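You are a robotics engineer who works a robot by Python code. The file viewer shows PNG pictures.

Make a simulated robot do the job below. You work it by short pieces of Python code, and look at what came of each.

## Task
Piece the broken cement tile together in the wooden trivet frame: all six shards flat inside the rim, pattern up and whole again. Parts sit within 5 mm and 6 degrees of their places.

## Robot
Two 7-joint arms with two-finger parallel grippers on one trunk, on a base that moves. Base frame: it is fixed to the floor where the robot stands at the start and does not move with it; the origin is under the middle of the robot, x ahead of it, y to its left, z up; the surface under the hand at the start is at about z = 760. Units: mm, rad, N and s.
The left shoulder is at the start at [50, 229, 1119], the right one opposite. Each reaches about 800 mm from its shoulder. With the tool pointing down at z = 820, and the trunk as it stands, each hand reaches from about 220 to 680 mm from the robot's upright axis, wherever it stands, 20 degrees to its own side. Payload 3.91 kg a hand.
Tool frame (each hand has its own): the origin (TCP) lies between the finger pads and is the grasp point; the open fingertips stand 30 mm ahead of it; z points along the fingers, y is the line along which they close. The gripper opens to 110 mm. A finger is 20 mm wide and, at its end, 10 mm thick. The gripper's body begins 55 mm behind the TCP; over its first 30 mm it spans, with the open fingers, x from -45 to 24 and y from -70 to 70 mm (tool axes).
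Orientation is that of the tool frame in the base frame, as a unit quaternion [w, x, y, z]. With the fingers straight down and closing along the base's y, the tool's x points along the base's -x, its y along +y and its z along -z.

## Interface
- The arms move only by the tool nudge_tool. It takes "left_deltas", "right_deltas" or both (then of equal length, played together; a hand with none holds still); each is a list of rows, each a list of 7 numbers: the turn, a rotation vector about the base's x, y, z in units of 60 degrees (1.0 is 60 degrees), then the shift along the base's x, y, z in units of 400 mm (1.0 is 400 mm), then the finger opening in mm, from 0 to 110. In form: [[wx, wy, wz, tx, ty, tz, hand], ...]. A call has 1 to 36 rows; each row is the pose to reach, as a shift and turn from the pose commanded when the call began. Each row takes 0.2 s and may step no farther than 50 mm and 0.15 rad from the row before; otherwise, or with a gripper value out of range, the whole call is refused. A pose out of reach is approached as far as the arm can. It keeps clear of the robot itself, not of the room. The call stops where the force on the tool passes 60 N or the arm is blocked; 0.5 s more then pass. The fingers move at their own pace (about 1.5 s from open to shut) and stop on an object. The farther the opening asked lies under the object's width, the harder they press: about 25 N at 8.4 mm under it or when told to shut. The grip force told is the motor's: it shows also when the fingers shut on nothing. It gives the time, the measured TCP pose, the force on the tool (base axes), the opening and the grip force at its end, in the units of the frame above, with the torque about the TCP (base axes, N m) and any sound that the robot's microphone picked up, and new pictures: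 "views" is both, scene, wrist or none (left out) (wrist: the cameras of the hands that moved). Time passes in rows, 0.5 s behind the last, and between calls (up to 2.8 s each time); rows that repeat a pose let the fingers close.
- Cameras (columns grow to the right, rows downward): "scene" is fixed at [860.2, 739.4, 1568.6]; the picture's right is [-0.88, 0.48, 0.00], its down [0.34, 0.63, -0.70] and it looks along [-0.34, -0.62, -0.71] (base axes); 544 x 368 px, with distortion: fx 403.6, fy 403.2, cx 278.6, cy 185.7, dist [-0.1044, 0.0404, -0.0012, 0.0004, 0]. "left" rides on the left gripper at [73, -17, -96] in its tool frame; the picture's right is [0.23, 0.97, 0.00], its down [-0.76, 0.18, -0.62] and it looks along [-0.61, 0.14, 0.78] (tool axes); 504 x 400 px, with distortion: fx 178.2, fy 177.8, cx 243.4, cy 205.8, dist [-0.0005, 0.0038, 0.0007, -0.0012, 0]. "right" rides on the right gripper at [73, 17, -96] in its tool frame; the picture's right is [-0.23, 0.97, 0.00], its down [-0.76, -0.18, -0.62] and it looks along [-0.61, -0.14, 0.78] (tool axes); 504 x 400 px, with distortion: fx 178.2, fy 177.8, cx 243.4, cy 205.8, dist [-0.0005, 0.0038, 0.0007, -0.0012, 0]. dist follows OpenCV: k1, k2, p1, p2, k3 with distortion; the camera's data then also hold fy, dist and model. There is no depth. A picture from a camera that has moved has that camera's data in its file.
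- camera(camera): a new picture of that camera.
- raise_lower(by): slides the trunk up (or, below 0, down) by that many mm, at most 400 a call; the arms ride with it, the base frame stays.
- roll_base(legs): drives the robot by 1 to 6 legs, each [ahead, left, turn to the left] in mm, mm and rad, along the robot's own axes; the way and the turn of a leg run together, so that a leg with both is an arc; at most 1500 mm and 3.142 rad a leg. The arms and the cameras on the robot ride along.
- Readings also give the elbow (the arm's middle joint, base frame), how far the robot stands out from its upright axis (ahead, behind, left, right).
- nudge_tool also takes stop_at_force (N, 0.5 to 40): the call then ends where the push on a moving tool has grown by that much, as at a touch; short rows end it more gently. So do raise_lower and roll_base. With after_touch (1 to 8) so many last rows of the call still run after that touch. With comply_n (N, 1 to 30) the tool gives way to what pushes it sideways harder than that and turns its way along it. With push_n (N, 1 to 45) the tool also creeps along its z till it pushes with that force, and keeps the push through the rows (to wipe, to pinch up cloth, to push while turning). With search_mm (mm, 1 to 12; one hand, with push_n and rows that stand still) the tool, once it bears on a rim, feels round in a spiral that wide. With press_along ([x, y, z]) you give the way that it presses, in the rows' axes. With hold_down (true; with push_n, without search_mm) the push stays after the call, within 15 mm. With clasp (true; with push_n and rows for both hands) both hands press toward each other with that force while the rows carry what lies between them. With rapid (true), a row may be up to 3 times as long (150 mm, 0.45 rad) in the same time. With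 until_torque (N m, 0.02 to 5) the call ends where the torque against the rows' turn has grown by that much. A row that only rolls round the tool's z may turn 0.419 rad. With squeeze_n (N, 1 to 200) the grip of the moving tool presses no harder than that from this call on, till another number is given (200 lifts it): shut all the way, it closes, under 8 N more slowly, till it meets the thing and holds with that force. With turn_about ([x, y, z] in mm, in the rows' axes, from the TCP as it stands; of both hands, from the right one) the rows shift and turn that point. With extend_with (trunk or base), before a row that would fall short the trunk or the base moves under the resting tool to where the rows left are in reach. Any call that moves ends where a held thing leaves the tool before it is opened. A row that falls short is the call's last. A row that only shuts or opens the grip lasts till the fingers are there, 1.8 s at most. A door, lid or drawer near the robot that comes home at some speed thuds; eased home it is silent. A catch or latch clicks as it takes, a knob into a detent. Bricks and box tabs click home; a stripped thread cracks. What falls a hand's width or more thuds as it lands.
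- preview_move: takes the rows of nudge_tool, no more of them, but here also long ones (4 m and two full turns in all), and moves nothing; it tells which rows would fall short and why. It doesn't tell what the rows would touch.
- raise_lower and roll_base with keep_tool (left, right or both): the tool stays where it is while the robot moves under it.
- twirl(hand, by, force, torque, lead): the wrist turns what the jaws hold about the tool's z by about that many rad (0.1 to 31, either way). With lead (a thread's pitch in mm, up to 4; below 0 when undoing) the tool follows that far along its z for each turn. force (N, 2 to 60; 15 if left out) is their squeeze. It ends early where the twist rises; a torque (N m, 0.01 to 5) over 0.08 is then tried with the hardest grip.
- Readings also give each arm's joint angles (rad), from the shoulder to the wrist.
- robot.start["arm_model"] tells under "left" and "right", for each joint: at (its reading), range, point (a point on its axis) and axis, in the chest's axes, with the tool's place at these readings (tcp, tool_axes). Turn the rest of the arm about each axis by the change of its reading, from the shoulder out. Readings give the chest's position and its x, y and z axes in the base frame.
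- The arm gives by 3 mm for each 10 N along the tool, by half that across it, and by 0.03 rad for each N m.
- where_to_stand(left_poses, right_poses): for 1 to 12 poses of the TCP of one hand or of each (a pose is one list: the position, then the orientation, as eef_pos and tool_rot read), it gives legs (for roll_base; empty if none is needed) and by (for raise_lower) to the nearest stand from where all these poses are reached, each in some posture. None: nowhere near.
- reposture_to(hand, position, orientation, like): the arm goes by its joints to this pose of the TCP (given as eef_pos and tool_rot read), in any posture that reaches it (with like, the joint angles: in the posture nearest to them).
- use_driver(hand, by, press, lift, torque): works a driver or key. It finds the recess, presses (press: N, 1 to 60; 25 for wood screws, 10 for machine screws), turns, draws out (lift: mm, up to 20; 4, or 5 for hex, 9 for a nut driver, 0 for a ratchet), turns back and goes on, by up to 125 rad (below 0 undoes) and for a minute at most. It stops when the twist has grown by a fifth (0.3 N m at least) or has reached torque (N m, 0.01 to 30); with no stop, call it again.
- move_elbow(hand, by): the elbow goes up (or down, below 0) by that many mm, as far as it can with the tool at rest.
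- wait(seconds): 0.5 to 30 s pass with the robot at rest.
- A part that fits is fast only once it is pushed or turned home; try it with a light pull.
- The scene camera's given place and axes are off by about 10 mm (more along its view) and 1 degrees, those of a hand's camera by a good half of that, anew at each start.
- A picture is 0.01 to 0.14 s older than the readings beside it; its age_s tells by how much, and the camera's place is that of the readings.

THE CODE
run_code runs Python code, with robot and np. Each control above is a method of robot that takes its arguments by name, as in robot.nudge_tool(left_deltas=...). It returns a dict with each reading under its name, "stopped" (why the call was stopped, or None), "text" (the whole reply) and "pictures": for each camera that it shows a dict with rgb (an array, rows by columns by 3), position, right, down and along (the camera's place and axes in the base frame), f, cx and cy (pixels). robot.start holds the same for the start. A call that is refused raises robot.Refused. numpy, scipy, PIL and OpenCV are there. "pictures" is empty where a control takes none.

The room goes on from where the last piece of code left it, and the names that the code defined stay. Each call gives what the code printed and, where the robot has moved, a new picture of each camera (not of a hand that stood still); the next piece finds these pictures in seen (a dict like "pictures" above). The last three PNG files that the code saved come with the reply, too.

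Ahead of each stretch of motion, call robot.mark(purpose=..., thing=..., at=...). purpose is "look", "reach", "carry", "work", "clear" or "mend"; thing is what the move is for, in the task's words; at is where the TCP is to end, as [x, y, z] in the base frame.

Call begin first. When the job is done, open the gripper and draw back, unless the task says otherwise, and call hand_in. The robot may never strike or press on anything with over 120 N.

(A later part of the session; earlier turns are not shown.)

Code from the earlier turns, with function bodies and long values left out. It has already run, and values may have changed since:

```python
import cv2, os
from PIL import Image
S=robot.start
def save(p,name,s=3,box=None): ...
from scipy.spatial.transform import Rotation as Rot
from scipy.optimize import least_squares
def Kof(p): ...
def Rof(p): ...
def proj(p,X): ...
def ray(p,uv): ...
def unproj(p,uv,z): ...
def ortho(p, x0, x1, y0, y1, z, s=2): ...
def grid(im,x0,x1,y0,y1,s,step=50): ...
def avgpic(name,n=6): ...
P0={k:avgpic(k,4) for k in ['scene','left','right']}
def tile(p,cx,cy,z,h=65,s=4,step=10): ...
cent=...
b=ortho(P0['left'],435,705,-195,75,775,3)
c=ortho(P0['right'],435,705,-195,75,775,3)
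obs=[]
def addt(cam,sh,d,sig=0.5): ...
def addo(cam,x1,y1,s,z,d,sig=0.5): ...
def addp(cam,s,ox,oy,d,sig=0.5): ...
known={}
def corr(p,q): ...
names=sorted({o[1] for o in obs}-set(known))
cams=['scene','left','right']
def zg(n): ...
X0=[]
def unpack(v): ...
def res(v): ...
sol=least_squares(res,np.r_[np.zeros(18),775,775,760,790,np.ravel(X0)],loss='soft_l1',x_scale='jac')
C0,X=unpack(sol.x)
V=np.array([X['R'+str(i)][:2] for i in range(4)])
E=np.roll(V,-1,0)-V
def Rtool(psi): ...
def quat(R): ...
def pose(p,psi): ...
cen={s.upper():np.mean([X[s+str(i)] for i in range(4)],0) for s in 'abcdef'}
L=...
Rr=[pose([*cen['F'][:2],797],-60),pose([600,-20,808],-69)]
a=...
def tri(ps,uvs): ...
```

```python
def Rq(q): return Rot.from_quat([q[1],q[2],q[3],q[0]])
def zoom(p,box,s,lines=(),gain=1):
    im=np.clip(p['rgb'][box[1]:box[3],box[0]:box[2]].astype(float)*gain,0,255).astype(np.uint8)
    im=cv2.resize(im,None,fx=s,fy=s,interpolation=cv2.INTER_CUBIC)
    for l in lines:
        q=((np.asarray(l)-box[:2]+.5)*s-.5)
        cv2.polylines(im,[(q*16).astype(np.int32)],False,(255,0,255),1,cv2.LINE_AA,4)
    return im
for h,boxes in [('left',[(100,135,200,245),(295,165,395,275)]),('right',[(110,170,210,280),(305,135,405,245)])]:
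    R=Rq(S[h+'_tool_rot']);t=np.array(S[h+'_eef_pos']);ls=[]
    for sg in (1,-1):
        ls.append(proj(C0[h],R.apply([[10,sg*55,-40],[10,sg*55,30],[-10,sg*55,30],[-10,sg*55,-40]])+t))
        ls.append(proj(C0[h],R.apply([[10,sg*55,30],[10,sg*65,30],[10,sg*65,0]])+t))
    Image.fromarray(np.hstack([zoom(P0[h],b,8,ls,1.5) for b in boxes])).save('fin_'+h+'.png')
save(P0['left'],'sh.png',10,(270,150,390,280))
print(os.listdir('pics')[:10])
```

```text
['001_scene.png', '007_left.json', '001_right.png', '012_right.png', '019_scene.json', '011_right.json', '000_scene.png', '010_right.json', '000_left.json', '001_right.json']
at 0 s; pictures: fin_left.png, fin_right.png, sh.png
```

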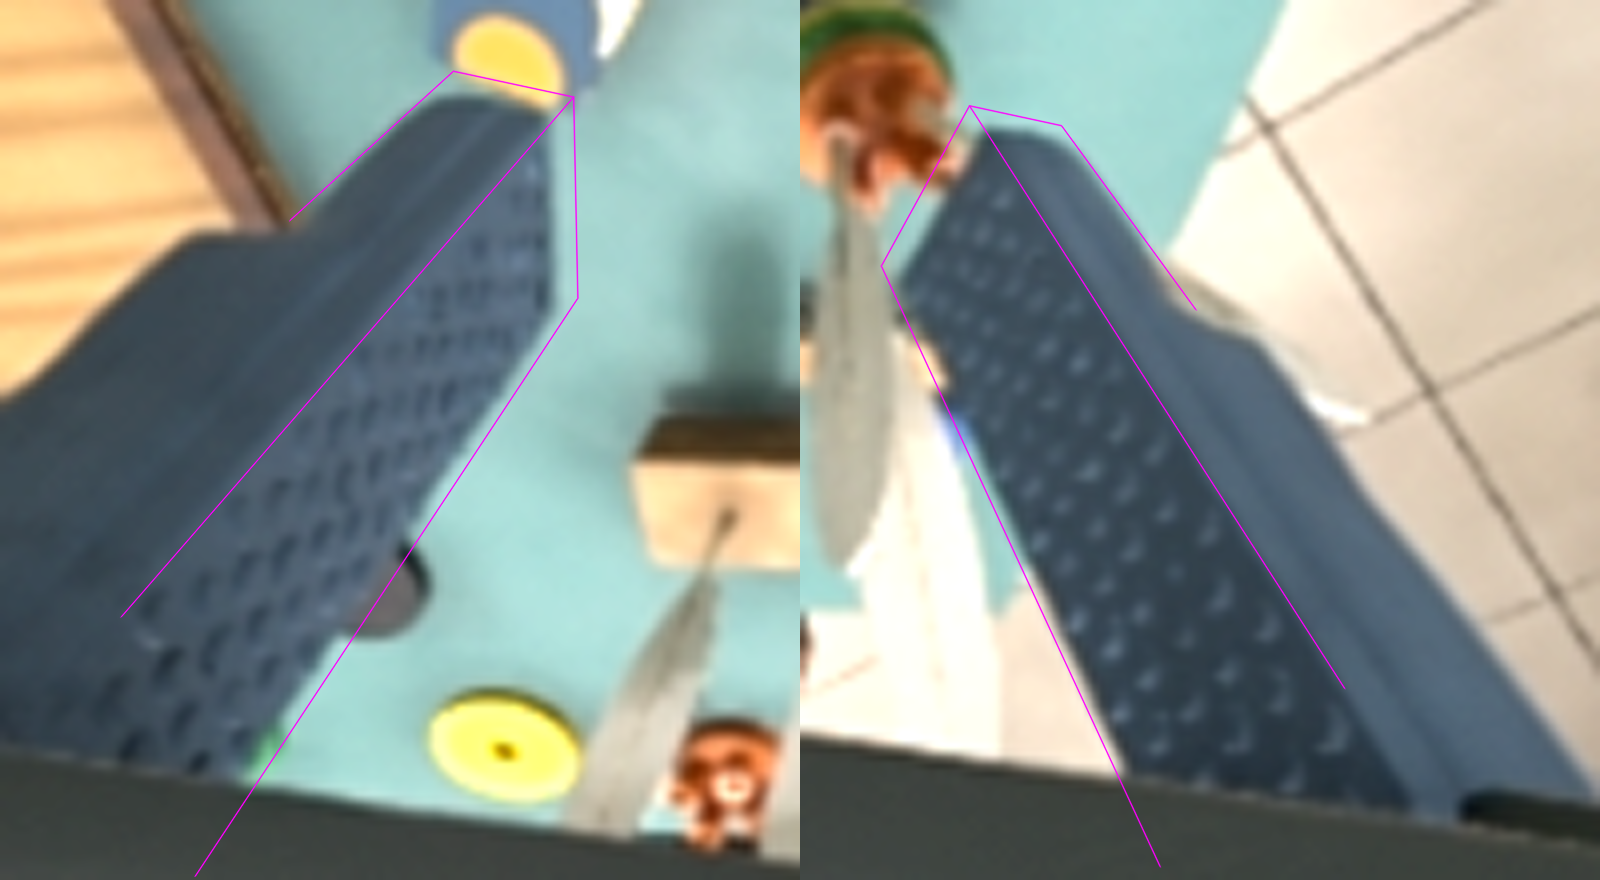

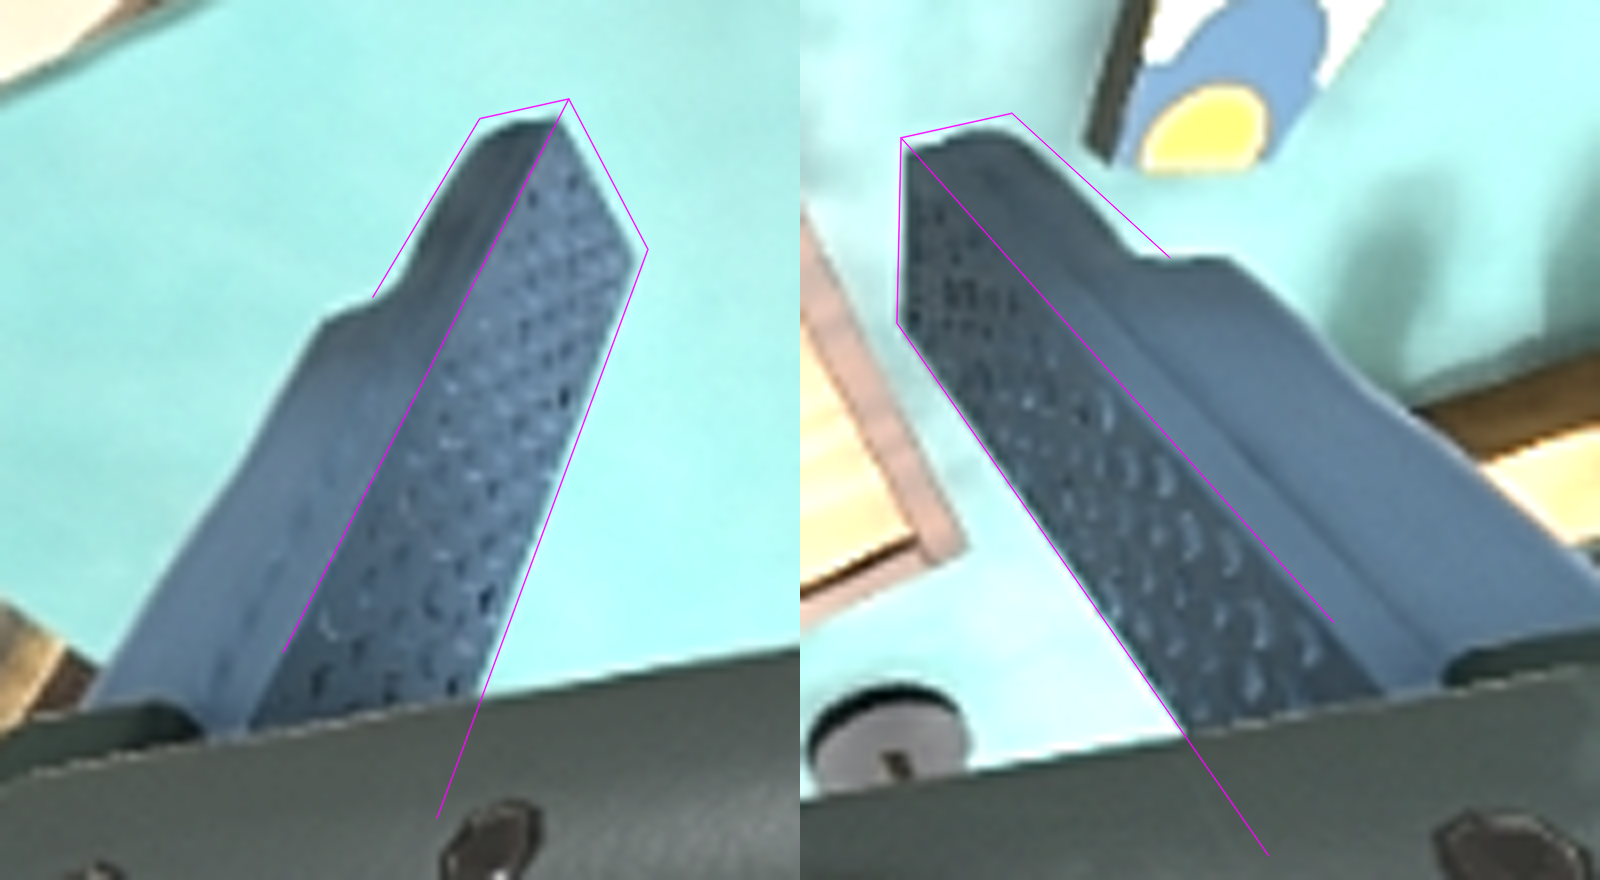

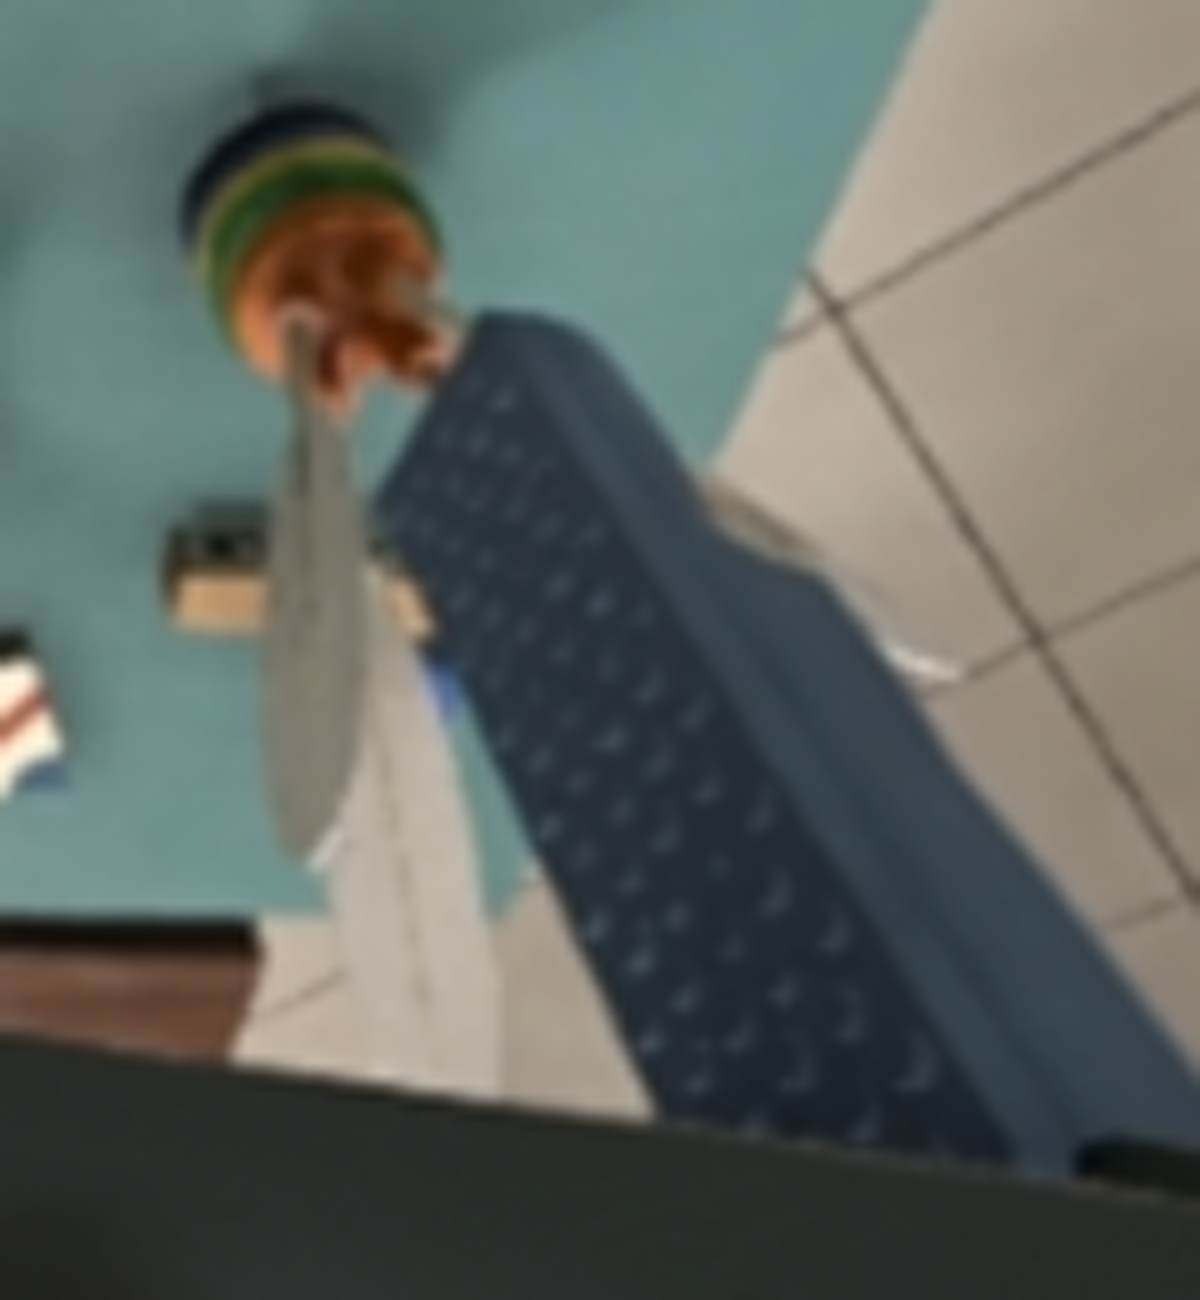

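```python
lib=r'''
from scipy.ndimage import map_coordinates, gaussian_filter1d
PAR={};PRI={}
def par(n,v,s,m=None):
    v=np.atleast_1d(np.array(v,float)); PAR[n]=v.copy(); PRI[n]=(v.copy() if m is None else np.array(m,float),np.ones_like(v)*s)
def rz(a):
    c,s=np.cos(a),np.sin(a); return np.array([[c,-s,0],[s,c,0],[0,0,1.]])
def rv(v): return cv2.Rodrigues(np.array(v,float))[0]
RD=np.diag([-1.,1,-1])
def polys(inset=True):
    h,xa,xb,y1,y1p,y2,y2p,y3,y3p,y4,y4p,g,go=PAR['cut']
    c=lambda y:(xa+(xb-xa)*(y+h)/(2*h),y)
    Q=dict(B=[(-h,-h),(xa,-h),c(y1p),(-h,y1)],A=[(-h,y2),(-h,y1),c(y1p),c(y2p)],D=[(-h,h),(-h,y2),c(y2p),(xb,h)],
      C=[(h,-h),(h,y3),c(y3p),(xa,-h)],F=[(h,y4),c(y4p),c(y3p),(h,y3)],E=[(h,h),(xb,h),c(y4p),(h,y4)])
    out={}
    for k,V in Q.items():
        V=np.array(V)
        if inset:
            E=V[[1,2,3,0]]-V; E/=np.sqrt((E*E).sum(1))[:,None]; N=np.stack([-E[:,1],E[:,0]],1)
            d=(N*V).sum(1)+np.where(np.abs(E).min(1)<1e-9,go,g)
            N0=N[[3,0,1,2]];d0=d[[3,0,1,2]];det=N0[:,0]*N[:,1]-N0[:,1]*N[:,0]
            V=np.stack([(d0*N[:,1]-d*N0[:,1])/det,(N0[:,0]*d-N[:,0]*d0)/det],1)
        out[k]=V
    return out
def inside(V,P):
    E=np.roll(V,-1,0)-V; E=E/np.linalg.norm(E,axis=1)[:,None]; N=np.c_[-E[:,1],E[:,0]]
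    return (P[:,:2]@N.T-(N*V).sum(1)).min(1)
def centroid(V):
    W=np.roll(V,-1,0);c=V[:,0]*W[:,1]-V[:,1]*W[:,0]; return ((V+W)*c[:,None]).sum(0)/(3*c.sum())
def seg(a,b,n,m=0.06):
    t=np.linspace(m,1-m,n)[:,None]; a=np.array(a,float);b=np.array(b,float);d=b-a
    return np.hstack([a+t*d,np.broadcast_to(d/np.sqrt(d@d),(n,3))])
def arc(c,r,a0,a1,n):
    a=np.radians(np.linspace(a0,a1,n)); return np.stack([c[0]+r*np.cos(a),c[1]+r*np.sin(a),0*a,-np.sin(a),np.cos(a),0*a],1)
def four(A): return np.vstack([np.hstack([A[:,:3]@rz(k*np.pi/2).T,A[:,3:]@rz(k*np.pi/2).T]) for k in range(4)])
_gc={}
def geom():
    key=np.concatenate([PAR[k] for k in ('cut','pat','th','fr')]).tobytes()
    if key in _gc: return _gc[key]
    if len(_gc)>200:_gc.clear()
    h=PAR['cut'][0]; ry,r1,r2,do,di,lc,lr,rc=PAR['pat']; th=PAR['th'][0]
    parts=[(arc((h,h),ry,180,270,18),1),(arc((h,h),r1,180,270,24),-1),(arc((h,h),r2,180,270,28),1),(seg((do,0,0),(0,do,0),36,.03),1),(seg((di,0,0),(0,di,0),32,.04),-1),(arc((lc,0),lr,-70,70,18),1),(arc((0,0),rc,5,85,9),-1)]
    A=four(np.vstack([p for p,s in parts])); sg=np.tile(np.concatenate([np.full(len(p),s) for p,s in parts]),4)
    G={'poly':polys(),'npat':len(A)}
    for k,V in G['poly'].items():
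        e=[seg((*V[i],z),(*V[(i+1)%4],z),n,.08) for z,n in((0,24),(-th,14)) for i in range(4)]
        G[k]=np.vstack([A]+e)
    G['sg']=np.r_[sg,np.zeros(152)]; G['lab']=np.r_[np.full(len(A),-1),np.repeat(np.arange(4),24),np.repeat(np.arange(4,8),14)]
    hi,ho,zf,zr=PAR['fr']
    G['R']=four(np.vstack([seg((a,-a,z),(a,a,z),36,.04) for a,z in((ho,zr),(hi,zr),(hi,zf),(ho,0))]))
    G['rlab']=np.tile(np.repeat(np.arange(4),36),4)
    _gc[key]=G; return G
def toolpose(v):
    d=PAR[v['key']]; return rv(d[:3])@v['R'],v['t']+d[3:]
def campose(v):
    p=dict(v['pic']); m=PAR['m_'+v['cam']]
    if v['cam']=='scene': p['Rm']=SCN[0]@rv(m[:3]).T; p['position']=SCN[1]+m[3:]
    else:
        R,t=toolpose(v); Rc,tc=MNT[v['cam']]; p['Rm']=Rc@rv(m[:3]).T@R.T; p['position']=t+R@(tc+m[3:])
    return p
def objpose(v,o):
    if o=='G': return toolpose(v)
    k=v['st'][o]; q=PAR[k]; zt=PAR['zt'][0]
    if o=='R': return rz(q[2]),np.array([q[0],q[1],zt])
    c=np.array([*REF[o],0])
    if k[1]=='h':
        R,t=toolpose(v); Rl=R@RD@rv([q[4],q[5],0])@rz(q[2]); return Rl,t+R@RD@np.array([q[0],q[1],q[3]])-Rl@c
    z=zt+PAR['th'][0]+(PAR['fr'][2] if k[1]=='f' else 0); R=rz(q[2])
    if len(q)>3: z+=q[3]; R=rv([q[4],q[5],0])@R
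    return R,np.array([q[0],q[1],z])-R@c
def fingerpts(v):
    w,dg=PAR['fin']; g=v['gap']/2+dg+PAR[v['key']+'g'][0]
    return np.vstack([x for s in(1,-1) for x in (seg((w,s*g,30),(-w,s*g,30),10,.15),seg((-w,s*g,27),(-w,s*g,-20),20,0),seg((w,s*(g+1.5),30),(w,s*(g+4),30),3,0))])
def localpts(v,o): return fingerpts(v) if o=='G' else geom()[o]
def prism(V,z0,z1,R,t,pad=0):
    V=np.array(V,float);E=np.roll(V,-1,0)-V; E=E/np.linalg.norm(E,axis=1)[:,None]; N=np.c_[E[:,1],-E[:,0],np.zeros(len(V))]
    d=np.r_[(N[:,:2]*V).sum(1),z1,-z0]+pad; N=np.vstack([N,[0,0,1],[0,0,-1]])@R.T
    return N,d+N@t
def box(x0,x1,y0,y1):
    y0,y1=min(y0,y1),max(y0,y1); return [(x0,y0),(x1,y0),(x1,y1),(x0,y1)]
def hit(pr,c,Pw):
    N,d=pr; D=(Pw-c)@N.T; b=d-N@c
    with np.errstate(all='ignore'): t=b/D
    lo=np.where(D<0,t,0).max(1).clip(0); hi=np.where(D>0,t,1).min(1).clip(None,1); return lo<hi
def occl(v,o):
    L=[];G=geom()
    for k in v['st']:
        R,t=objpose(v,k)
        if k=='R':
            hi,ho,zf,zr=PAR['fr']
            L+=[prism(box(hi,ho,-ho,ho),-5,zr,R@rz(i*np.pi/2),t,-.05 if o=='R' else .15) for i in range(4)]
        else: L.append(prism(G['poly'][k],-PAR['th'][0],0,R,t,-.05 if k==o else (1.5 if v['st'][k][1]=='h' else (0.3 if o=='R' else -.05))))
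    if v['cam']!='scene':
        R,t=toolpose(v); g=v['gap']/2
        if o!='G':
            for s in(1,-1): L+=[prism(box(-10,10,s*g,s*(g+10)),-60,30,R,t,2),prism(box(-10,10,s*g,s*(g+18)),-60,9,R,t,2),prism(box(-12,12,s*g,s*(g+18)),-60,-40,R,t,2)]
        L.append(prism(box(-45,20,-64,64),-130,-55,R,t,2))
    for b in FEATH: L.append(prism(box(b[0]-8,b[0]+8,b[1]-16,b[1]+16),790,947,np.eye(3),np.zeros(3)))
    return L
def measure(v,rng=2.5,objs=None):
    p=campose(v); G=geom(); im=v['im']; v.setdefault('M',{}); H,W=im.shape[:2]
    for o in (objs or list(v['use'])):
        A=localpts(v,o); R,t=objpose(v,o); Pw=A[:,:3]@R.T+t; T=A[:,3:]@R.T; ok=np.ones(len(A),bool); sg=np.zeros(len(A)); w=np.ones(len(A))
        uv=proj(p,Pw); tg=proj(p,Pw+T*.1)-uv; sc=np.linalg.norm(tg,axis=1)*10; tg=tg/(sc[:,None]/10+1e-12); n=np.c_[-tg[:,1],tg[:,0]]
        sep=lambda dz:np.abs(((proj(p,Pw+[0,0,dz])-uv)*n).sum(1))
        face=((p['position']-Pw)*np.cross(T,R[:,2])).sum(1)>0
        if o in 'ABCDEF':
            lab=G['lab']; ok&=(lab>=0)|(inside(G['poly'][o],A)>np.clip(2.2/sc,2,3.5)); sg=G['sg']
            s_=sep(PAR['th'][0]); ok&=~((lab>=0)&face&(s_<3)); w[lab>=4]=.4; w[(lab>=0)&(lab<4)]=.7
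            if v['st'][o][1]=='f':
                for k in v['st']:
                    if k!=o and k!='R' and v['st'][k][1]=='f':
                        Rk,tk=objpose(v,k); ok&=~((lab>=0)&(inside(G['poly'][k],(Pw-tk)@Rk)>-4))
                w[lab>=0]*=.6
        if o=='R':
            lab=G['rlab']; s_=sep(PAR['fr'][3]-PAR['fr'][2]); ok&=~((((lab==0)|(lab==3))&face|((lab==1)|(lab==2))&~face)&(s_<2)); w[lab==3]=.3
        ok&=(uv[:,0]>4)&(uv[:,0]<W-5)&(uv[:,1]>4)&(uv[:,1]<H-5)&((Pw-p['position'])@Rof(p)[2]>10)
        for pr in occl(v,o): ok&=~hit(pr,p['position'],Pw)
        for bx in v.get('mask',[]): ok&=~((uv[:,0]>bx[0])&(uv[:,0]<bx[2])&(uv[:,1]>bx[1])&(uv[:,1]<bx[3]))
        idx=np.where(ok)[0]
        if len(idx)<5: v['M'].pop(o,None); continue
        s=np.arange(-rng-2,rng+2.01,.25)
        q=uv[idx,None,None]+n[idx,None,None]*s[None,:,None,None]+tg[idx,None,None]*np.array([-.8,0,.8])[None,None,:,None]
        pf=np.stack([map_coordinates(im[...,c],[q[...,1],q[...,0]],order=3,prefilter=False,mode='nearest').mean(2) for c in range(3)],-1)
        gr=gaussian_filter1d(pf,2,axis=1,order=1,mode='nearest')*4; LW=np.array([.3,.59,.11]); gl=gr@LW
        mg=np.sqrt(gl**2+.25*((gr-gl[...,None])**2).mean(2)); sgi=sg[idx,None]; mg=np.where(sgi!=0,np.clip(gl*sgi,0,None),mg)
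        pk=np.zeros_like(mg,bool); pk[:,1:-1]=(mg[:,1:-1]>=mg[:,:-2])&(mg[:,1:-1]>mg[:,2:]); pk&=(np.abs(s)<=rng)&(mg>3.5)
        j=(pk*np.sqrt(mg)*np.exp(-.5*(s/rng/.8)**2)).argmax(1); ii=np.arange(len(idx)); good=pk[ii,j]; j=j.clip(7,len(s)-8)
        a,b,c=mg[ii,j-1],mg[ii,j],mg[ii,j+1]; off=s[j]+.125*(a-c)/(a-2*b+c-1e-9)
        l0,l1=pf[ii,j-7]@LW,pf[ii,j+7]@LW; con=(l0-l1)/(l0+l1+1)
        ww=w[idx]*np.clip(b/15,.3,1)*np.sqrt(np.clip(sc[idx],.1,1))/.3
        if good.sum()<5: v['M'].pop(o,None); continue
        v['M'][o]=(idx[good],(uv[idx]+n[idx]*off[:,None])[good],n[idx][good],ww[good],con[good])
def vres(v,split=False):
    p=campose(v); r={}
    for o,(idx,q,n,w,con) in v['M'].items():
        R,t=objpose(v,o); e=((proj(p,localpts(v,o)[idx,:3]@R.T+t)-q)*n).sum(1)+PAR['b_'+v['cam']][0]*con
        r[o]=e if split else e*w*v.get('w',1)
    return r if split else np.concatenate(list(r.values())+[np.zeros(0)])
def deps(v): return ['cut','pat','th','fr','zt','m_'+v['cam'],'b_'+v['cam']]+([v['key'],v['key']+'g','fin'] if v['cam']!='scene' else [])+[v['st'][o] for o in v['M'] if o!='G']
SD={}
def solve(views,free=None,it=3,c=1.5):
    keys=sorted({k for v in views for k in deps(v) if free is None or k in free}); o={};N=0
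    for k in keys: o[k]=N;N+=len(PAR[k])
    for _ in range(it):
        Hh=np.zeros((N,N));g=np.zeros(N)
        for k in keys:
            i=np.arange(len(PAR[k]))+o[k]; Hh[i,i]+=1/PRI[k][1]**2; g[i]+=(PAR[k]-PRI[k][0])/PRI[k][1]**2
        blocks=[]
        for v in views:
            r=vres(v);J=[];I=[]
            for k in deps(v):
                if k not in o: continue
                for i in range(len(PAR[k])):
                    x=PAR[k][i];PAR[k][i]=x+1e-5;J.append((vres(v)-r)/1e-5);PAR[k][i]=x;I.append(o[k]+i)
            if I: blocks.append((r,np.array(J).T,np.array(I)))
        d=np.zeros(N)
        for _2 in range(4):
            H2=Hh.copy();g2=g.copy()
            for r,J,I in blocks:
                w=1/(1+((r+J@d[I])/c)**2); H2[np.ix_(I,I)]+=J.T@(J*w[:,None]); g2[I]+=J.T@(w*r)
            d=-np.linalg.solve(H2,g2)
        for k in keys: PAR[k]+=d[o[k]:o[k]+len(PAR[k])]
    sd=np.sqrt(np.diag(np.linalg.inv(H2)))
    for k in keys: SD[k]=sd[o[k]:o[k]+len(PAR[k])]
def overlay(v,bx=None,s=3,gain=1,extra=()):
    p=campose(v); bx=bx or (0,0,p['rgb'].shape[1],290); im=zoom(p,bx,s,extra,gain)
    for o,(idx,q,n,w,con) in v['M'].items():
        R,t=objpose(v,o); uv=proj(p,localpts(v,o)[idx,:3]@R.T+t); e=np.abs(((uv-q)*n).sum(1))
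        for a,b in zip(uv,e): cv2.circle(im,tuple(int(x) for x in ((a-bx[:2]+.5)*s-.5)*16),20,(0,255,0) if b<.6 else (255,0,255),-1,cv2.LINE_AA,4)
    return im
def report(v): print(v['key'],v['cam'],{o:(len(e),round(float(np.median(np.abs(e))),2)) for o,e in vres(v,True).items()},PAR.get(v['key']))
'''
exec(lib)
def Rof(p):
    if 'Rm' in p: return p['Rm']
    R=np.array([p['right'],p['down'],p['along']],float)
    u,s,vt=np.linalg.svd(R); return u@vt
from scipy.ndimage import spline_filter
AM=S['arm_model']
def fk(h,q,full=False):
    m=AM[h]; R=np.eye(3);t=np.zeros(3);pts=[]
    for i in range(7):
        a=np.array(m['axis'][i]);a=a/np.linalg.norm(a);p=np.array(m['point'][i]); pts.append(R@p+t)
        Ri=rv(a*(q[i]-m['at'][i])); t=t+R@(p-Ri@p); R=R@Ri
    out=(R@np.array(m['tool_axes']).T,R@np.array(m['tcp'])+t)
    return out+(np.array(pts),) if full else out
SCN=(Rof(P0['scene']),P0['scene']['position'].copy())
for h in ['left','right']:
    R=Rq(S[h+'_tool_rot']).as_matrix(); print(Rof(P0[h])@R,R.T@(P0[h]['position']-S[h+'_eef_pos']))
print(S['left_eef_pos'],S['left_tool_rot'],S['left_joint angles'])
def nomM(s):
    al=np.array([-.6055,.1416*s,.7832]); ri=np.array([.2277*s,.9737,0]); al/=np.linalg.norm(al); ri-=al*(al@ri); ri/=np.linalg.norm(ri)
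    return np.array([ri,np.cross(al,ri),al]),np.array([73.,-17*s,-96])
MNT={'left':nomM(1),'right':nomM(-1)};print(MNT)
FEATH=[X['h%d'%i] for i in range(1,5)]
par('cut',[74,18.5,-7.5,-37,-19.2,23.8,18.5,-32,-18.5,22,31.3,.2,0],[5]*11+[.5,.5]); par('pat',[26.8,36.5,44.5,70.5,59.5,18,17,14.3],5)
par('th',18,3);par('fr',[74.8,86.8,10,18],3);par('zt',756.5,6);par('fin',[10,0],[.3,.2])
REF={k:centroid(V) for k,V in polys().items()}
par('m_scene',sol.x[:6],[.017]*3+[12]*3,np.zeros(6))
for i,h in enumerate(['left','right']):
    q=sol.x[6+6*i:12+6*i]; par('m_'+h,np.r_[RD@q[:3],RD@q[3:]],[.008]*3+[4]*3,np.zeros(6))
for c in cams: par('b_'+c,0,.5)
ST={}
for k,V in polys().items():
    W=np.array([X[k.lower()+str(i)][:2] for i in range(4)]); a=V-V.mean(0);b=W-W.mean(0)
    th=np.arctan2((a[:,0]*b[:,1]-a[:,1]*b[:,0]).sum(),(a*b).sum()); R=rz(th)[:2,:2]
    par(k+'t0',[*(W.mean(0)+R@(REF[k]-V.mean(0))),th],[20,20,.2]); ST[k]=k+'t0'; print(k,PAR[k+'t0'],np.abs(a@R.T-b).max())
par('R0',[573.4,-58.3,np.radians(21)],[20,20,.2]);ST['R']='R0'
VIEWS=[];NV=[0]
def mkview(cam,pic,rd=None,use=None,st=None):
    NV[0]+=1; v=dict(cam=cam,pic=pic,key='v%d'%NV[0],st=dict(st or ST),M={})
    v['im']=np.stack([spline_filter(pic['rgb'][...,c].astype(float),3) for c in range(3)],-1)
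    v['use']=use or ''.join(v['st'])+('' if cam=='scene' else 'G')
    if cam!='scene':
        R1=Rq(rd[cam+'_tool_rot']).as_matrix();t1=np.array(rd[cam+'_eef_pos'])
        R2=Rof(pic).T@MNT[cam][0]; t2=pic['position']-R2@MNT[cam][1]
        v['R']=Rot.from_matrix([R1,R2]).mean().as_matrix(); v['t']=(t1+t2)/2; v['gap']=rd[cam+'_finger_gap']; v['rd']={k:x for k,x in rd.items() if k!='pictures'}
        v['dis']=np.r_[t2-t1,Rot.from_matrix(R2@R1.T).as_rotvec()]
        par(v['key'],np.zeros(6),[.002]*3+[.5]*3); par(v['key']+'g',0,.15)
    return v
VIEWS=[mkview(c,P0[c],S) for c in cams]
VIEWS[0]['mask']=[(330,208,350,265),(226,184,244,228)]
for rng in (3.5,2,1.5):
    for v in VIEWS:
        measure(v,min(rng,1.5)); 
        if v['cam']!='scene': measure(v,rng,'G')
    solve(VIEWS,it=2,c=6 if rng>3 else 1.5)
for v in VIEWS: report(v); Image.fromarray(overlay(v,(100,130,440,350) if v['cam']=='scene' else None,4 if v['cam']=='scene' else 3)).save('ov_'+v['cam']+'.png')
for k in PAR: print(k,PAR[k],SD.get(k))
```

```text
[[ 0.228  0.974 -0.002]
 [-0.765  0.178 -0.619]
 [-0.602  0.143  0.785]] [ 72.309 -17.491 -95.31 ]
[[-0.227  0.974  0.001]
 [-0.763 -0.178 -0.622]
 [-0.606 -0.142  0.783]] [ 73.1  15.4 -95.8]
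[407.6, 254.3, 1062.3] [0.001, 0.0, 1.0, -0.001] [1.689, 0.984, -1.272, 1.918, -1.363, 1.918, -2.161]
{'left': (array([[ 0.228,  0.974, -0.   ],
       [-0.763,  0.178, -0.622],
       [-0.605,  0.142,  0.783]]), array([ 73., -17., -96.])), 'right': (array([[-0.228,  0.974,  0.   ],
       [-0.763, -0.178, -0.622],
       [-0.605, -0.142,  0.783]]), array([ 73.,  17., -96.]))}
B [451.698 248.804  -0.681] 0.4976563587195528
A [473.766 112.073  -0.378] 0.7894154326326799
D [690.456 377.951   1.952] 0.552997725724012
C [356.623 466.463   2.415] 1.1510292689160053
F [ 804.581 -168.143   -1.071] 2.373892006485015
E [724.799 268.797  -2.092] 1.7150018876757684
v1 scene {'B': (120, 0.07), 'A': (161, 0.07), 'D': (146, 0.06), 'C': (160, 0.05), 'F': (160, 0.1), 'E': (173, 0.06), 'R': (127, 0.04)} None
v2 left {'B': (150, 0.05), 'A': (115, 0.04), 'D': (49, 0.04), 'C': (142, 0.05), 'E': (80, 0.06), 'R': (84, 0.05), 'G': (61, 0.09)} [-0.001  0.    -0.    -0.055  0.038  0.192]
v3 right {'B': (181, 0.04), 'A': (157, 0.05), 'D': (72, 0.17), 'R': (144, 0.05), 'G': (66, 0.05)} [-0.    -0.001  0.     0.068 -0.021 -0.162]
cut [ 74.465  18.766  -7.34  -36.603 -19.137  24.627  18.472 -32.515 -19.14   22.166  31.381   0.254   0.179] [0.398 0.443 0.407 0.318 0.315 0.471 0.525 0.499 0.628 1.498 4.456 0.154 0.339]
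pat [26.694 35.756 44.644 71.479 59.66  19.425 17.679 13.304] [0.449 0.461 0.458 0.311 0.268 0.456 0.346 0.18 ]
th [16.181] [0.421]
fr [75.439 88.53  10.    14.487] [0.258 0.33  3.    0.604]
zt [755.311] [1.198]
fin [9.734 0.093] [0.07  0.194]
m_scene [  0.009   0.001  -0.012 -13.087  -6.831 -12.711] [0.001 0.002 0.002 2.861 1.9   1.752]
m_left [-0.002 -0.008  0.004 -7.901  1.058  7.756] [0.001 0.002 0.002 0.358 0.294 0.538]
m_right [-0.014 -0.002  0.005 -0.987 -5.107 -0.023] [0.001 0.002 0.001 0.383 0.294 0.573]
b_scene [0.228] [0.087]
b_left [0.292] [0.113]
b_right [0.29] [0.127]
Bt0 [454.257 248.921  -0.688] [0.77  0.658 0.003]
At0 [475.419 111.168  -0.378] [0.748 0.429 0.004]
Dt0 [693.658 377.256   1.939] [1.31  1.106 0.006]
Ct0 [359.389 464.589   2.427] [0.807 0.952 0.006]
Ft0 [ 805.916 -170.839   -1.083] [1.488 1.14  0.014]
Et0 [726.251 267.638  -2.087] [1.249 0.94  0.006]
R0 [575.663 -59.027   0.364] [0.937 0.583 0.002]
v2 [-0.001  0.    -0.    -0.055  0.038  0.192] [0.001 0.002 0.002 0.445 0.489 0.436]
v2g [0.03] [0.138]
v3 [-0.    -0.001  0.     0.068 -0.021 -0.162] [0.001 0.002 0.002 0.446 0.491 0.436]
v3g [0.022] [0.137]
at 0 s; pictures: ov_scene.png, ov_left.png, ov_right.png
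```

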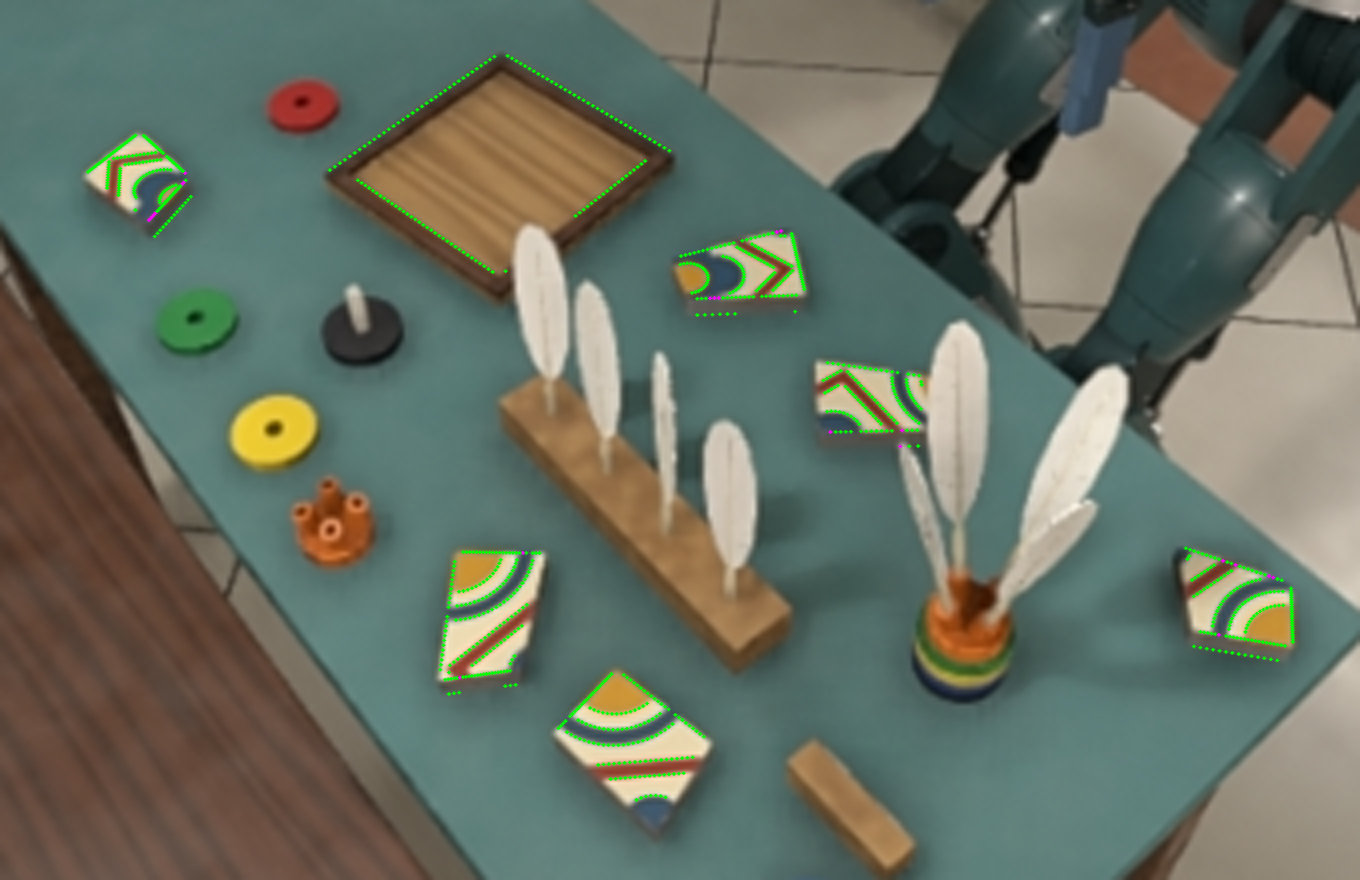

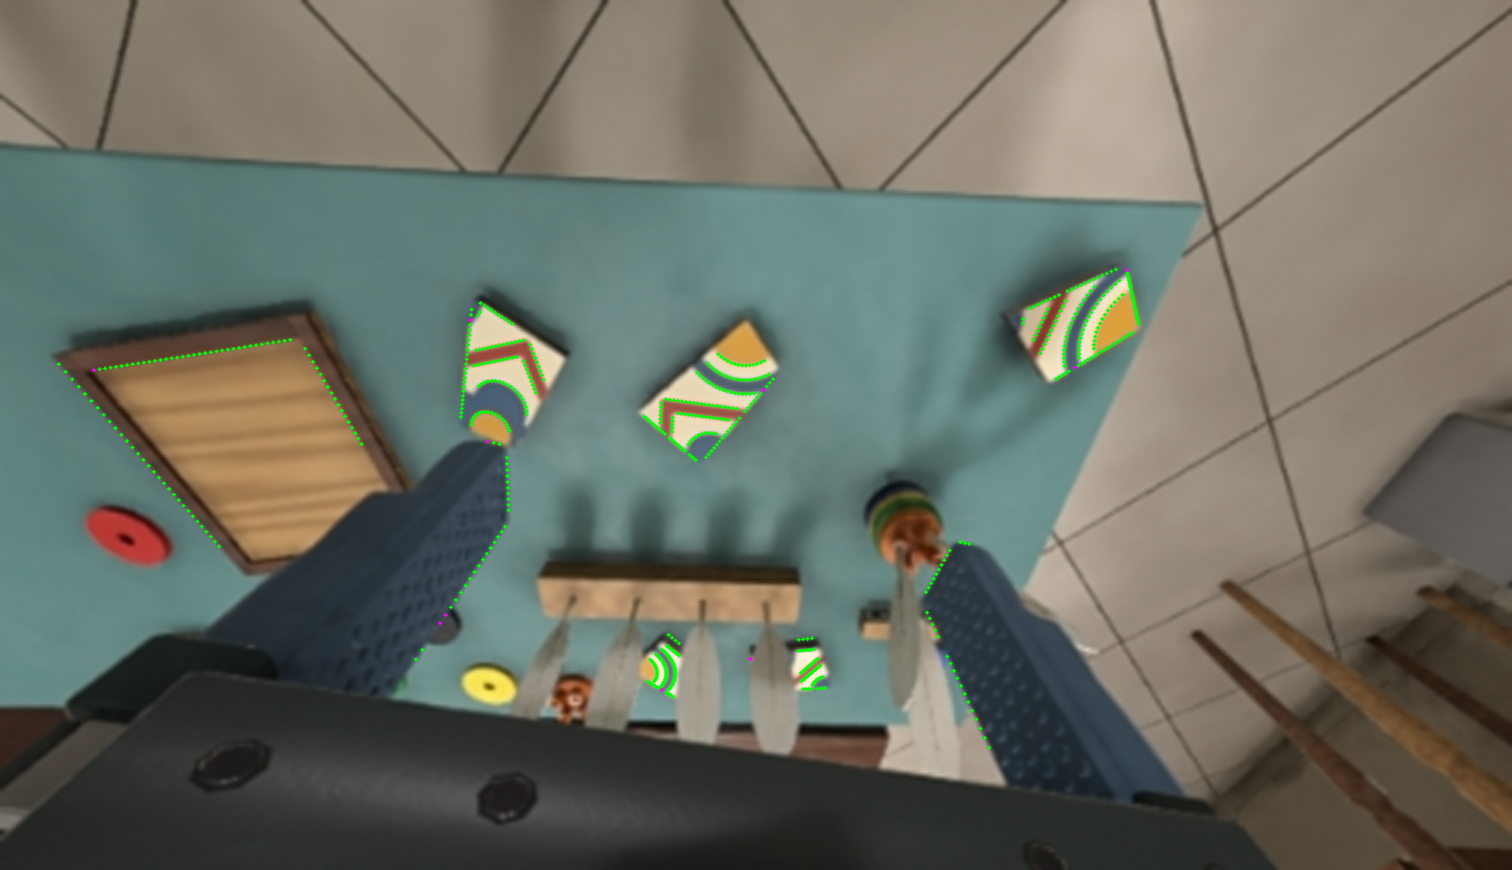

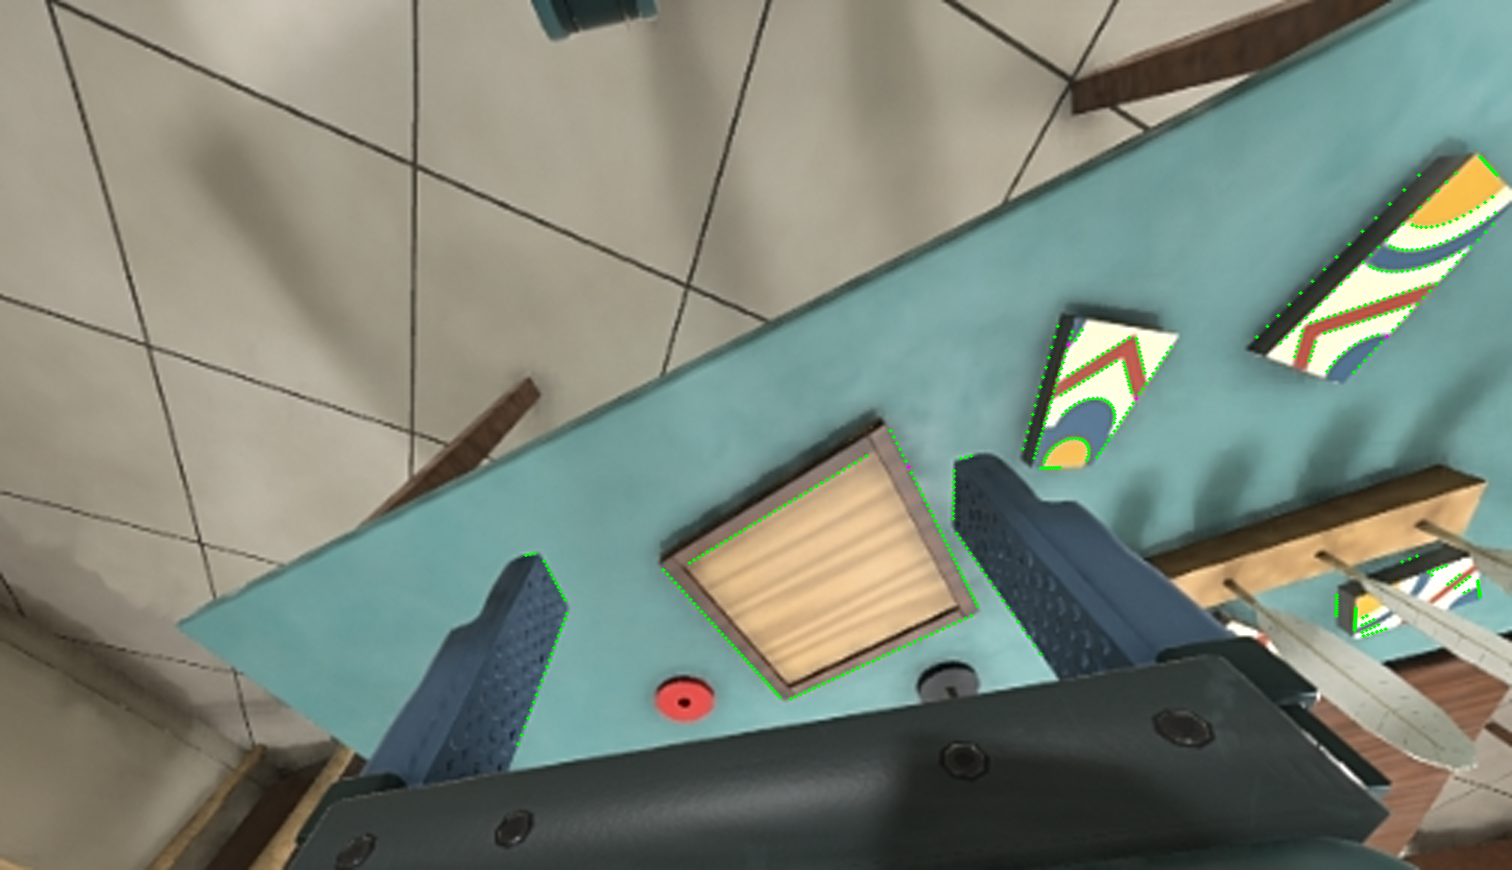

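```python
lib=lib.replace("ry,r1,r2,do,di,lc,lr,rc=PAR['pat']","ry,r1,r2,do,di,lc,lr,rc=PAR['pat']+h*np.array([.36,.48,.6,.96,.8,.26,.24,.18])")
exec(lib); par('pat',np.zeros(8),.08); par('fr',[76,88.3,8,14.3],2)
for _ in range(2):
    for v in VIEWS: measure(v,1.5)
    solve(VIEWS,it=2)
for k in ['cut','pat','th','fr','zt']: print(k,PAR[k],SD[k])
cs,cl=campose(VIEWS[0]),campose(VIEWS[1])
su=lambda c,r:np.array([(c+.5)/8-.5+210,(r+.5)/8-.5+170]); lu=lambda c,r:np.array([(c+.5)/10-.5+270,(r+.5)/10-.5+150])
t1=tri([cs,cl],[su(1043,322),lu(315,868)]);t2=tri([cs,cl],[su(1350,408),lu(960,678)]);b1=tri([cs,cl],[su(1040,822),lu(298,322)]);print(t1,t2,b1)
zt_=(t1[0][2]+t2[0][2])/2
tips=np.vstack([t1[0],t2[0],unproj(cs,[su(1312,684),su(923,562)],zt_)]);print(tips,tips.mean(0))
sc_=np.r_[tips.mean(0)[:2],775]
OB=[]
for t in tips:
    for f in np.linspace(.2,1,14): OB.append([*(sc_+(t-sc_)*f),17 if f<.9 else (12 if f<.99 else 3)])
for b in FEATH:
    for z in np.linspace(800,946,14): OB.append([b[0]+2,b[1],z,16 if z<930 else (11 if z<945 else 3)])
OB=np.array(OB)
def boxd(P,lo,hi): return np.linalg.norm(np.maximum(np.maximum(np.array(lo)-P,P-np.array(hi)),0),axis=1)
def handclear(h,p,psi,gap=90):
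    P=(OB[:,:3]-p)@Rtool(psi).as_matrix(); cy=-17 if h=='left' else 17
    d=np.min([boxd(P,[-26,-70,-125],[26,70,-50]),boxd(P,[-48,-25,-120],[0,25,-55]),boxd(P,[-11,-gap/2-18,-55],[11,gap/2+18,30]),boxd(P,[30,cy-22,-150],[102,cy+22,-78]),boxd(P,[-45,-45,-230],[45,45,-110])],0)
    return (d-OB[:,3]).min()
PO=polys()
def grips(k):
    V=PO[k];E=np.roll(V,-1,0)-V;E/=np.linalg.norm(E,axis=1)[:,None];out={}
    for i in (0,1):
        d=E[i]-E[i+2];d/=np.linalg.norm(d); wedge=np.degrees(np.arccos(-E[i]@E[i+2]))
        out['W' if abs(d[0])>abs(d[1]) else 'L']=(i,np.degrees(np.arctan2(d[1],d[0])),wedge)
    return out
for k in 'ABCDEF':
    q=PAR[k+'t0'];h='right' if k in 'AF' else 'left'
    for g,(i,a,w) in grips(k).items():
        print(k,g,'wedge',round(w,1),[(round((a+e+np.degrees(q[2]))%360),round((a+e+21)%360),round(handclear(h,[q[0],q[1],793],a+e+np.degrees(q[2])))) for e in (0,180)])
```

```text
Traceback (most recent call last):
  File "code9", line 5, in <module>
    for v in VIEWS: measure(v,1.5)
                    ~~~~~~~^^^^^^^
KeyError: 'm_scene'
at 0 s; pictures: none, as the robot has not moved
```

```python
lib=lib.replace("PAR={};PRI={}\n","").replace("SD={}\n",""); exec(lib)
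par('cut',[74.465,18.766,-7.34,-36.603,-19.137,24.627,18.472,-32.515,-19.14,22.166,31.381,.25,.18],[5]*11+[.5,.5]); par('pat',np.zeros(8),.08)
par('th',16.2,3);par('fr',[75.6,88.4,8,14.4],2);par('zt',755.3,6);par('fin',[9.73,0.09],[.3,.2],[10,0])
par('m_scene',[0.009,0.001,-0.012,-13.087,-6.831,-12.711],[.017]*3+[12]*3,np.zeros(6))
par('m_left',[-0.002,-0.008,0.004,-7.901,1.058,7.756],[.008]*3+[5]*3,np.zeros(6));par('m_right',[-0.014,-0.002,0.005,-0.987,-5.107,-0.023],[.008]*3+[5]*3,np.zeros(6))
for c in cams: par('b_'+c,.25,.5)
for k,q in dict(Bt0=[454.257,248.921,-0.688],At0=[475.419,111.168,-0.378],Dt0=[693.658,377.256,1.939],Ct0=[359.389,464.589,2.427],Ft0=[805.916,-170.839,-1.083],Et0=[726.251,267.638,-2.087],R0=[575.663,-59.027,0.364]).items(): par(k,q,[20,20,.2])
for k in ('v2','v3'): par(k,np.zeros(6),[.002]*3+[.5]*3); par(k+'g',0,.15)
for _ in range(2):
    for v in VIEWS: measure(v,1.5)
    solve(VIEWS,it=2)
for k in ['cut','pat','th','fr','zt']: print(k,PAR[k],SD[k])
cs,cl=campose(VIEWS[0]),campose(VIEWS[1])
su=lambda c,r:np.array([(c+.5)/8-.5+210,(r+.5)/8-.5+170]); lu=lambda c,r:np.array([(c+.5)/10-.5+270,(r+.5)/10-.5+150])
t1=tri([cs,cl],[su(1043,322),lu(315,868)]);t2=tri([cs,cl],[su(1350,408),lu(960,678)]);b1=tri([cs,cl],[su(1040,822),lu(298,322)]);print(t1,t2,b1)
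zt_=(t1[0][2]+t2[0][2])/2
tips=np.vstack([t1[0],t2[0],unproj(cs,[su(1312,684),su(923,562)],zt_)]);print(tips,tips.mean(0))
sc_=np.r_[tips.mean(0)[:2],775]
OB=[]
for t in tips:
    for f in np.linspace(.2,1,14): OB.append([*(sc_+(t-sc_)*f),17 if f<.9 else (12 if f<.99 else 3)])
for b in FEATH:
    for z in np.linspace(800,946,14): OB.append([b[0]+2,b[1],z,16 if z<930 else (11 if z<945 else 3)])
OB=np.array(OB)
def boxd(P,lo,hi): return np.linalg.norm(np.maximum(np.maximum(np.array(lo)-P,P-np.array(hi)),0),axis=1)
def handclear(h,p,psi,gap=90):
    P=(OB[:,:3]-p)@Rtool(psi).as_matrix(); cy=-17 if h=='left' else 17
    d=np.min([boxd(P,[-26,-70,-125],[26,70,-50]),boxd(P,[-48,-25,-120],[0,25,-55]),boxd(P,[-11,-gap/2-18,-55],[11,gap/2+18,30]),boxd(P,[30,cy-22,-150],[102,cy+22,-78]),boxd(P,[-45,-45,-230],[45,45,-110])],0)
    return (d-OB[:,3]).min()
PO=polys()
def grips(k):
    V=PO[k];E=np.roll(V,-1,0)-V;E/=np.linalg.norm(E,axis=1)[:,None];out={}
    for i in (0,1):
        d=E[i]-E[i+2];d/=np.linalg.norm(d); wedge=np.degrees(np.arccos(-E[i]@E[i+2]))
        out['W' if abs(d[0])>abs(d[1]) else 'L']=(i,np.degrees(np.arctan2(d[1],d[0])),wedge)
    return out
for k in 'ABCDEF':
    q=PAR[k+'t0'];h='right' if k in 'AF' else 'left'
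    for g,(i,a,w) in grips(k).items():
        print(k,g,'wedge',round(w,1),[(round((a+e+np.degrees(q[2]))%360),round((a+e+21)%360),round(handclear(h,[q[0],q[1],793],a+e+np.degrees(q[2])))) for e in (0,180)])
```

```text
cut [ 74.613  18.738  -7.286 -36.651 -19.148  24.541  18.547 -32.582 -19.154  22.241  31.492   0.309   0.284] [0.239 0.438 0.403 0.31  0.309 0.469 0.519 0.494 0.625 1.499 4.454 0.124 0.112]
pat [-0.02   0.01   0.02   0.008  0.014 -0.02  -0.031 -0.024] [0.066 0.063 0.063 0.068 0.069 0.073 0.069 0.071]
th [16.082] [0.373]
fr [75.921 88.04  10.162 15.275] [0.218 0.287 0.503 0.487]
zt [755.317] [1.19]
(array([505.459, 358.338, 985.887]), [array([-0.9, -0.3]), array([ 1.2, -0.5])]) (array([456.35 , 417.593, 987.005]), [array([1.3, 0. ]), array([-2.1,  0.6])]) (array([508.478, 397.348, 824.245]), [array([0.1, 0. ]), array([-0.1,  0. ])])
[[505.459 358.338 985.887]
 [456.35  417.593 987.005]
 [513.296 472.114 986.446]
 [567.896 404.464 986.446]] [510.75  413.127 986.446]
A L wedge 9.9 [(253, 296, 76), (73, 116, 89)]
A W wedge 16.3 [(342, 25, 97), (162, 205, 92)]
B W wedge 11.8 [(327, 27, 46), (147, 207, 46)]
B L wedge 9.9 [(56, 116, 63), (236, 296, 9)]
C L wedge 9.9 [(234, 116, 33), (54, 296, 33)]
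C W wedge 11.6 [(313, 195, 44), (133, 15, -7)]
D L wedge 9.9 [(26, 296, -16), (206, 116, 32)]
D W wedge 4.4 [(109, 19, 9), (289, 199, 9)]
E W wedge 7.1 [(57, 197, 14), (237, 17, 18)]
E L wedge 9.9 [(155, 296, 26), (335, 116, -16)]
F W wedge 4.5 [(109, 192, 312), (289, 12, 260)]
F L wedge 9.9 [(213, 296, 290), (33, 116, 290)]
at 0 s; pictures: none, as the robot has not moved
```

```python
robot.mark(purpose="reach",thing="tile shards",at=[632,-6,1119])
r=robot.raise_lower(by=120); print(r['stopped'],r['chest position'])
r=robot.roll_base(legs=[[212,-20,0.2]]); print(r['text'])
RD_=r
```

```text
None [0.1, -0.2, 1237.0]
clock: 3.9
left_eef_pos: [561.2, 329.9, 1181.6]
left_tool_rot: [0.001, -0.099, 0.995, 0.0]
left_contact_force: [0.1, -0.6, -0.5]
left_wrist_torque: [0.01, 0.0, 0.02]
left_finger_gap: 110.1
left_grasp_force: 0.0
left_joint angles: [1.705, 0.984, -1.285, 1.915, -1.356, 1.918, -2.162]
left_elbow: [348.0, 512.9, 1265.5]
right_eef_pos: [627.8, -7.6, 1119.7]
right_tool_rot: [0.0, -0.098, 0.995, 0.0]
right_contact_force: [0.1, -0.1, -0.4]
right_wrist_torque: [0.01, 0.01, -0.02]
right_finger_gap: 109.6
right_grasp_force: 0.1
right_joint angles: [1.744, 0.555, -1.536, 1.887, -1.391, 1.646, -1.801]
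right_elbow: [597.5, -304.7, 1283.0]
trunk travel left (down, up): [-456.0, 47.0]
robot x, y, heading: [208.2, 2.2, 0.195]
stands out: [456.0, 295.0, 544.0, 432.0]
chest position: [211.2, 0.8, 1235.9]
chest axes: [[0.9808, 0.1951, -0.0005], [-0.1951, 0.9808, 0.0], [0.0005, 0.0001, 1.0]]
at 4 s; pictures: scene, right, left
```

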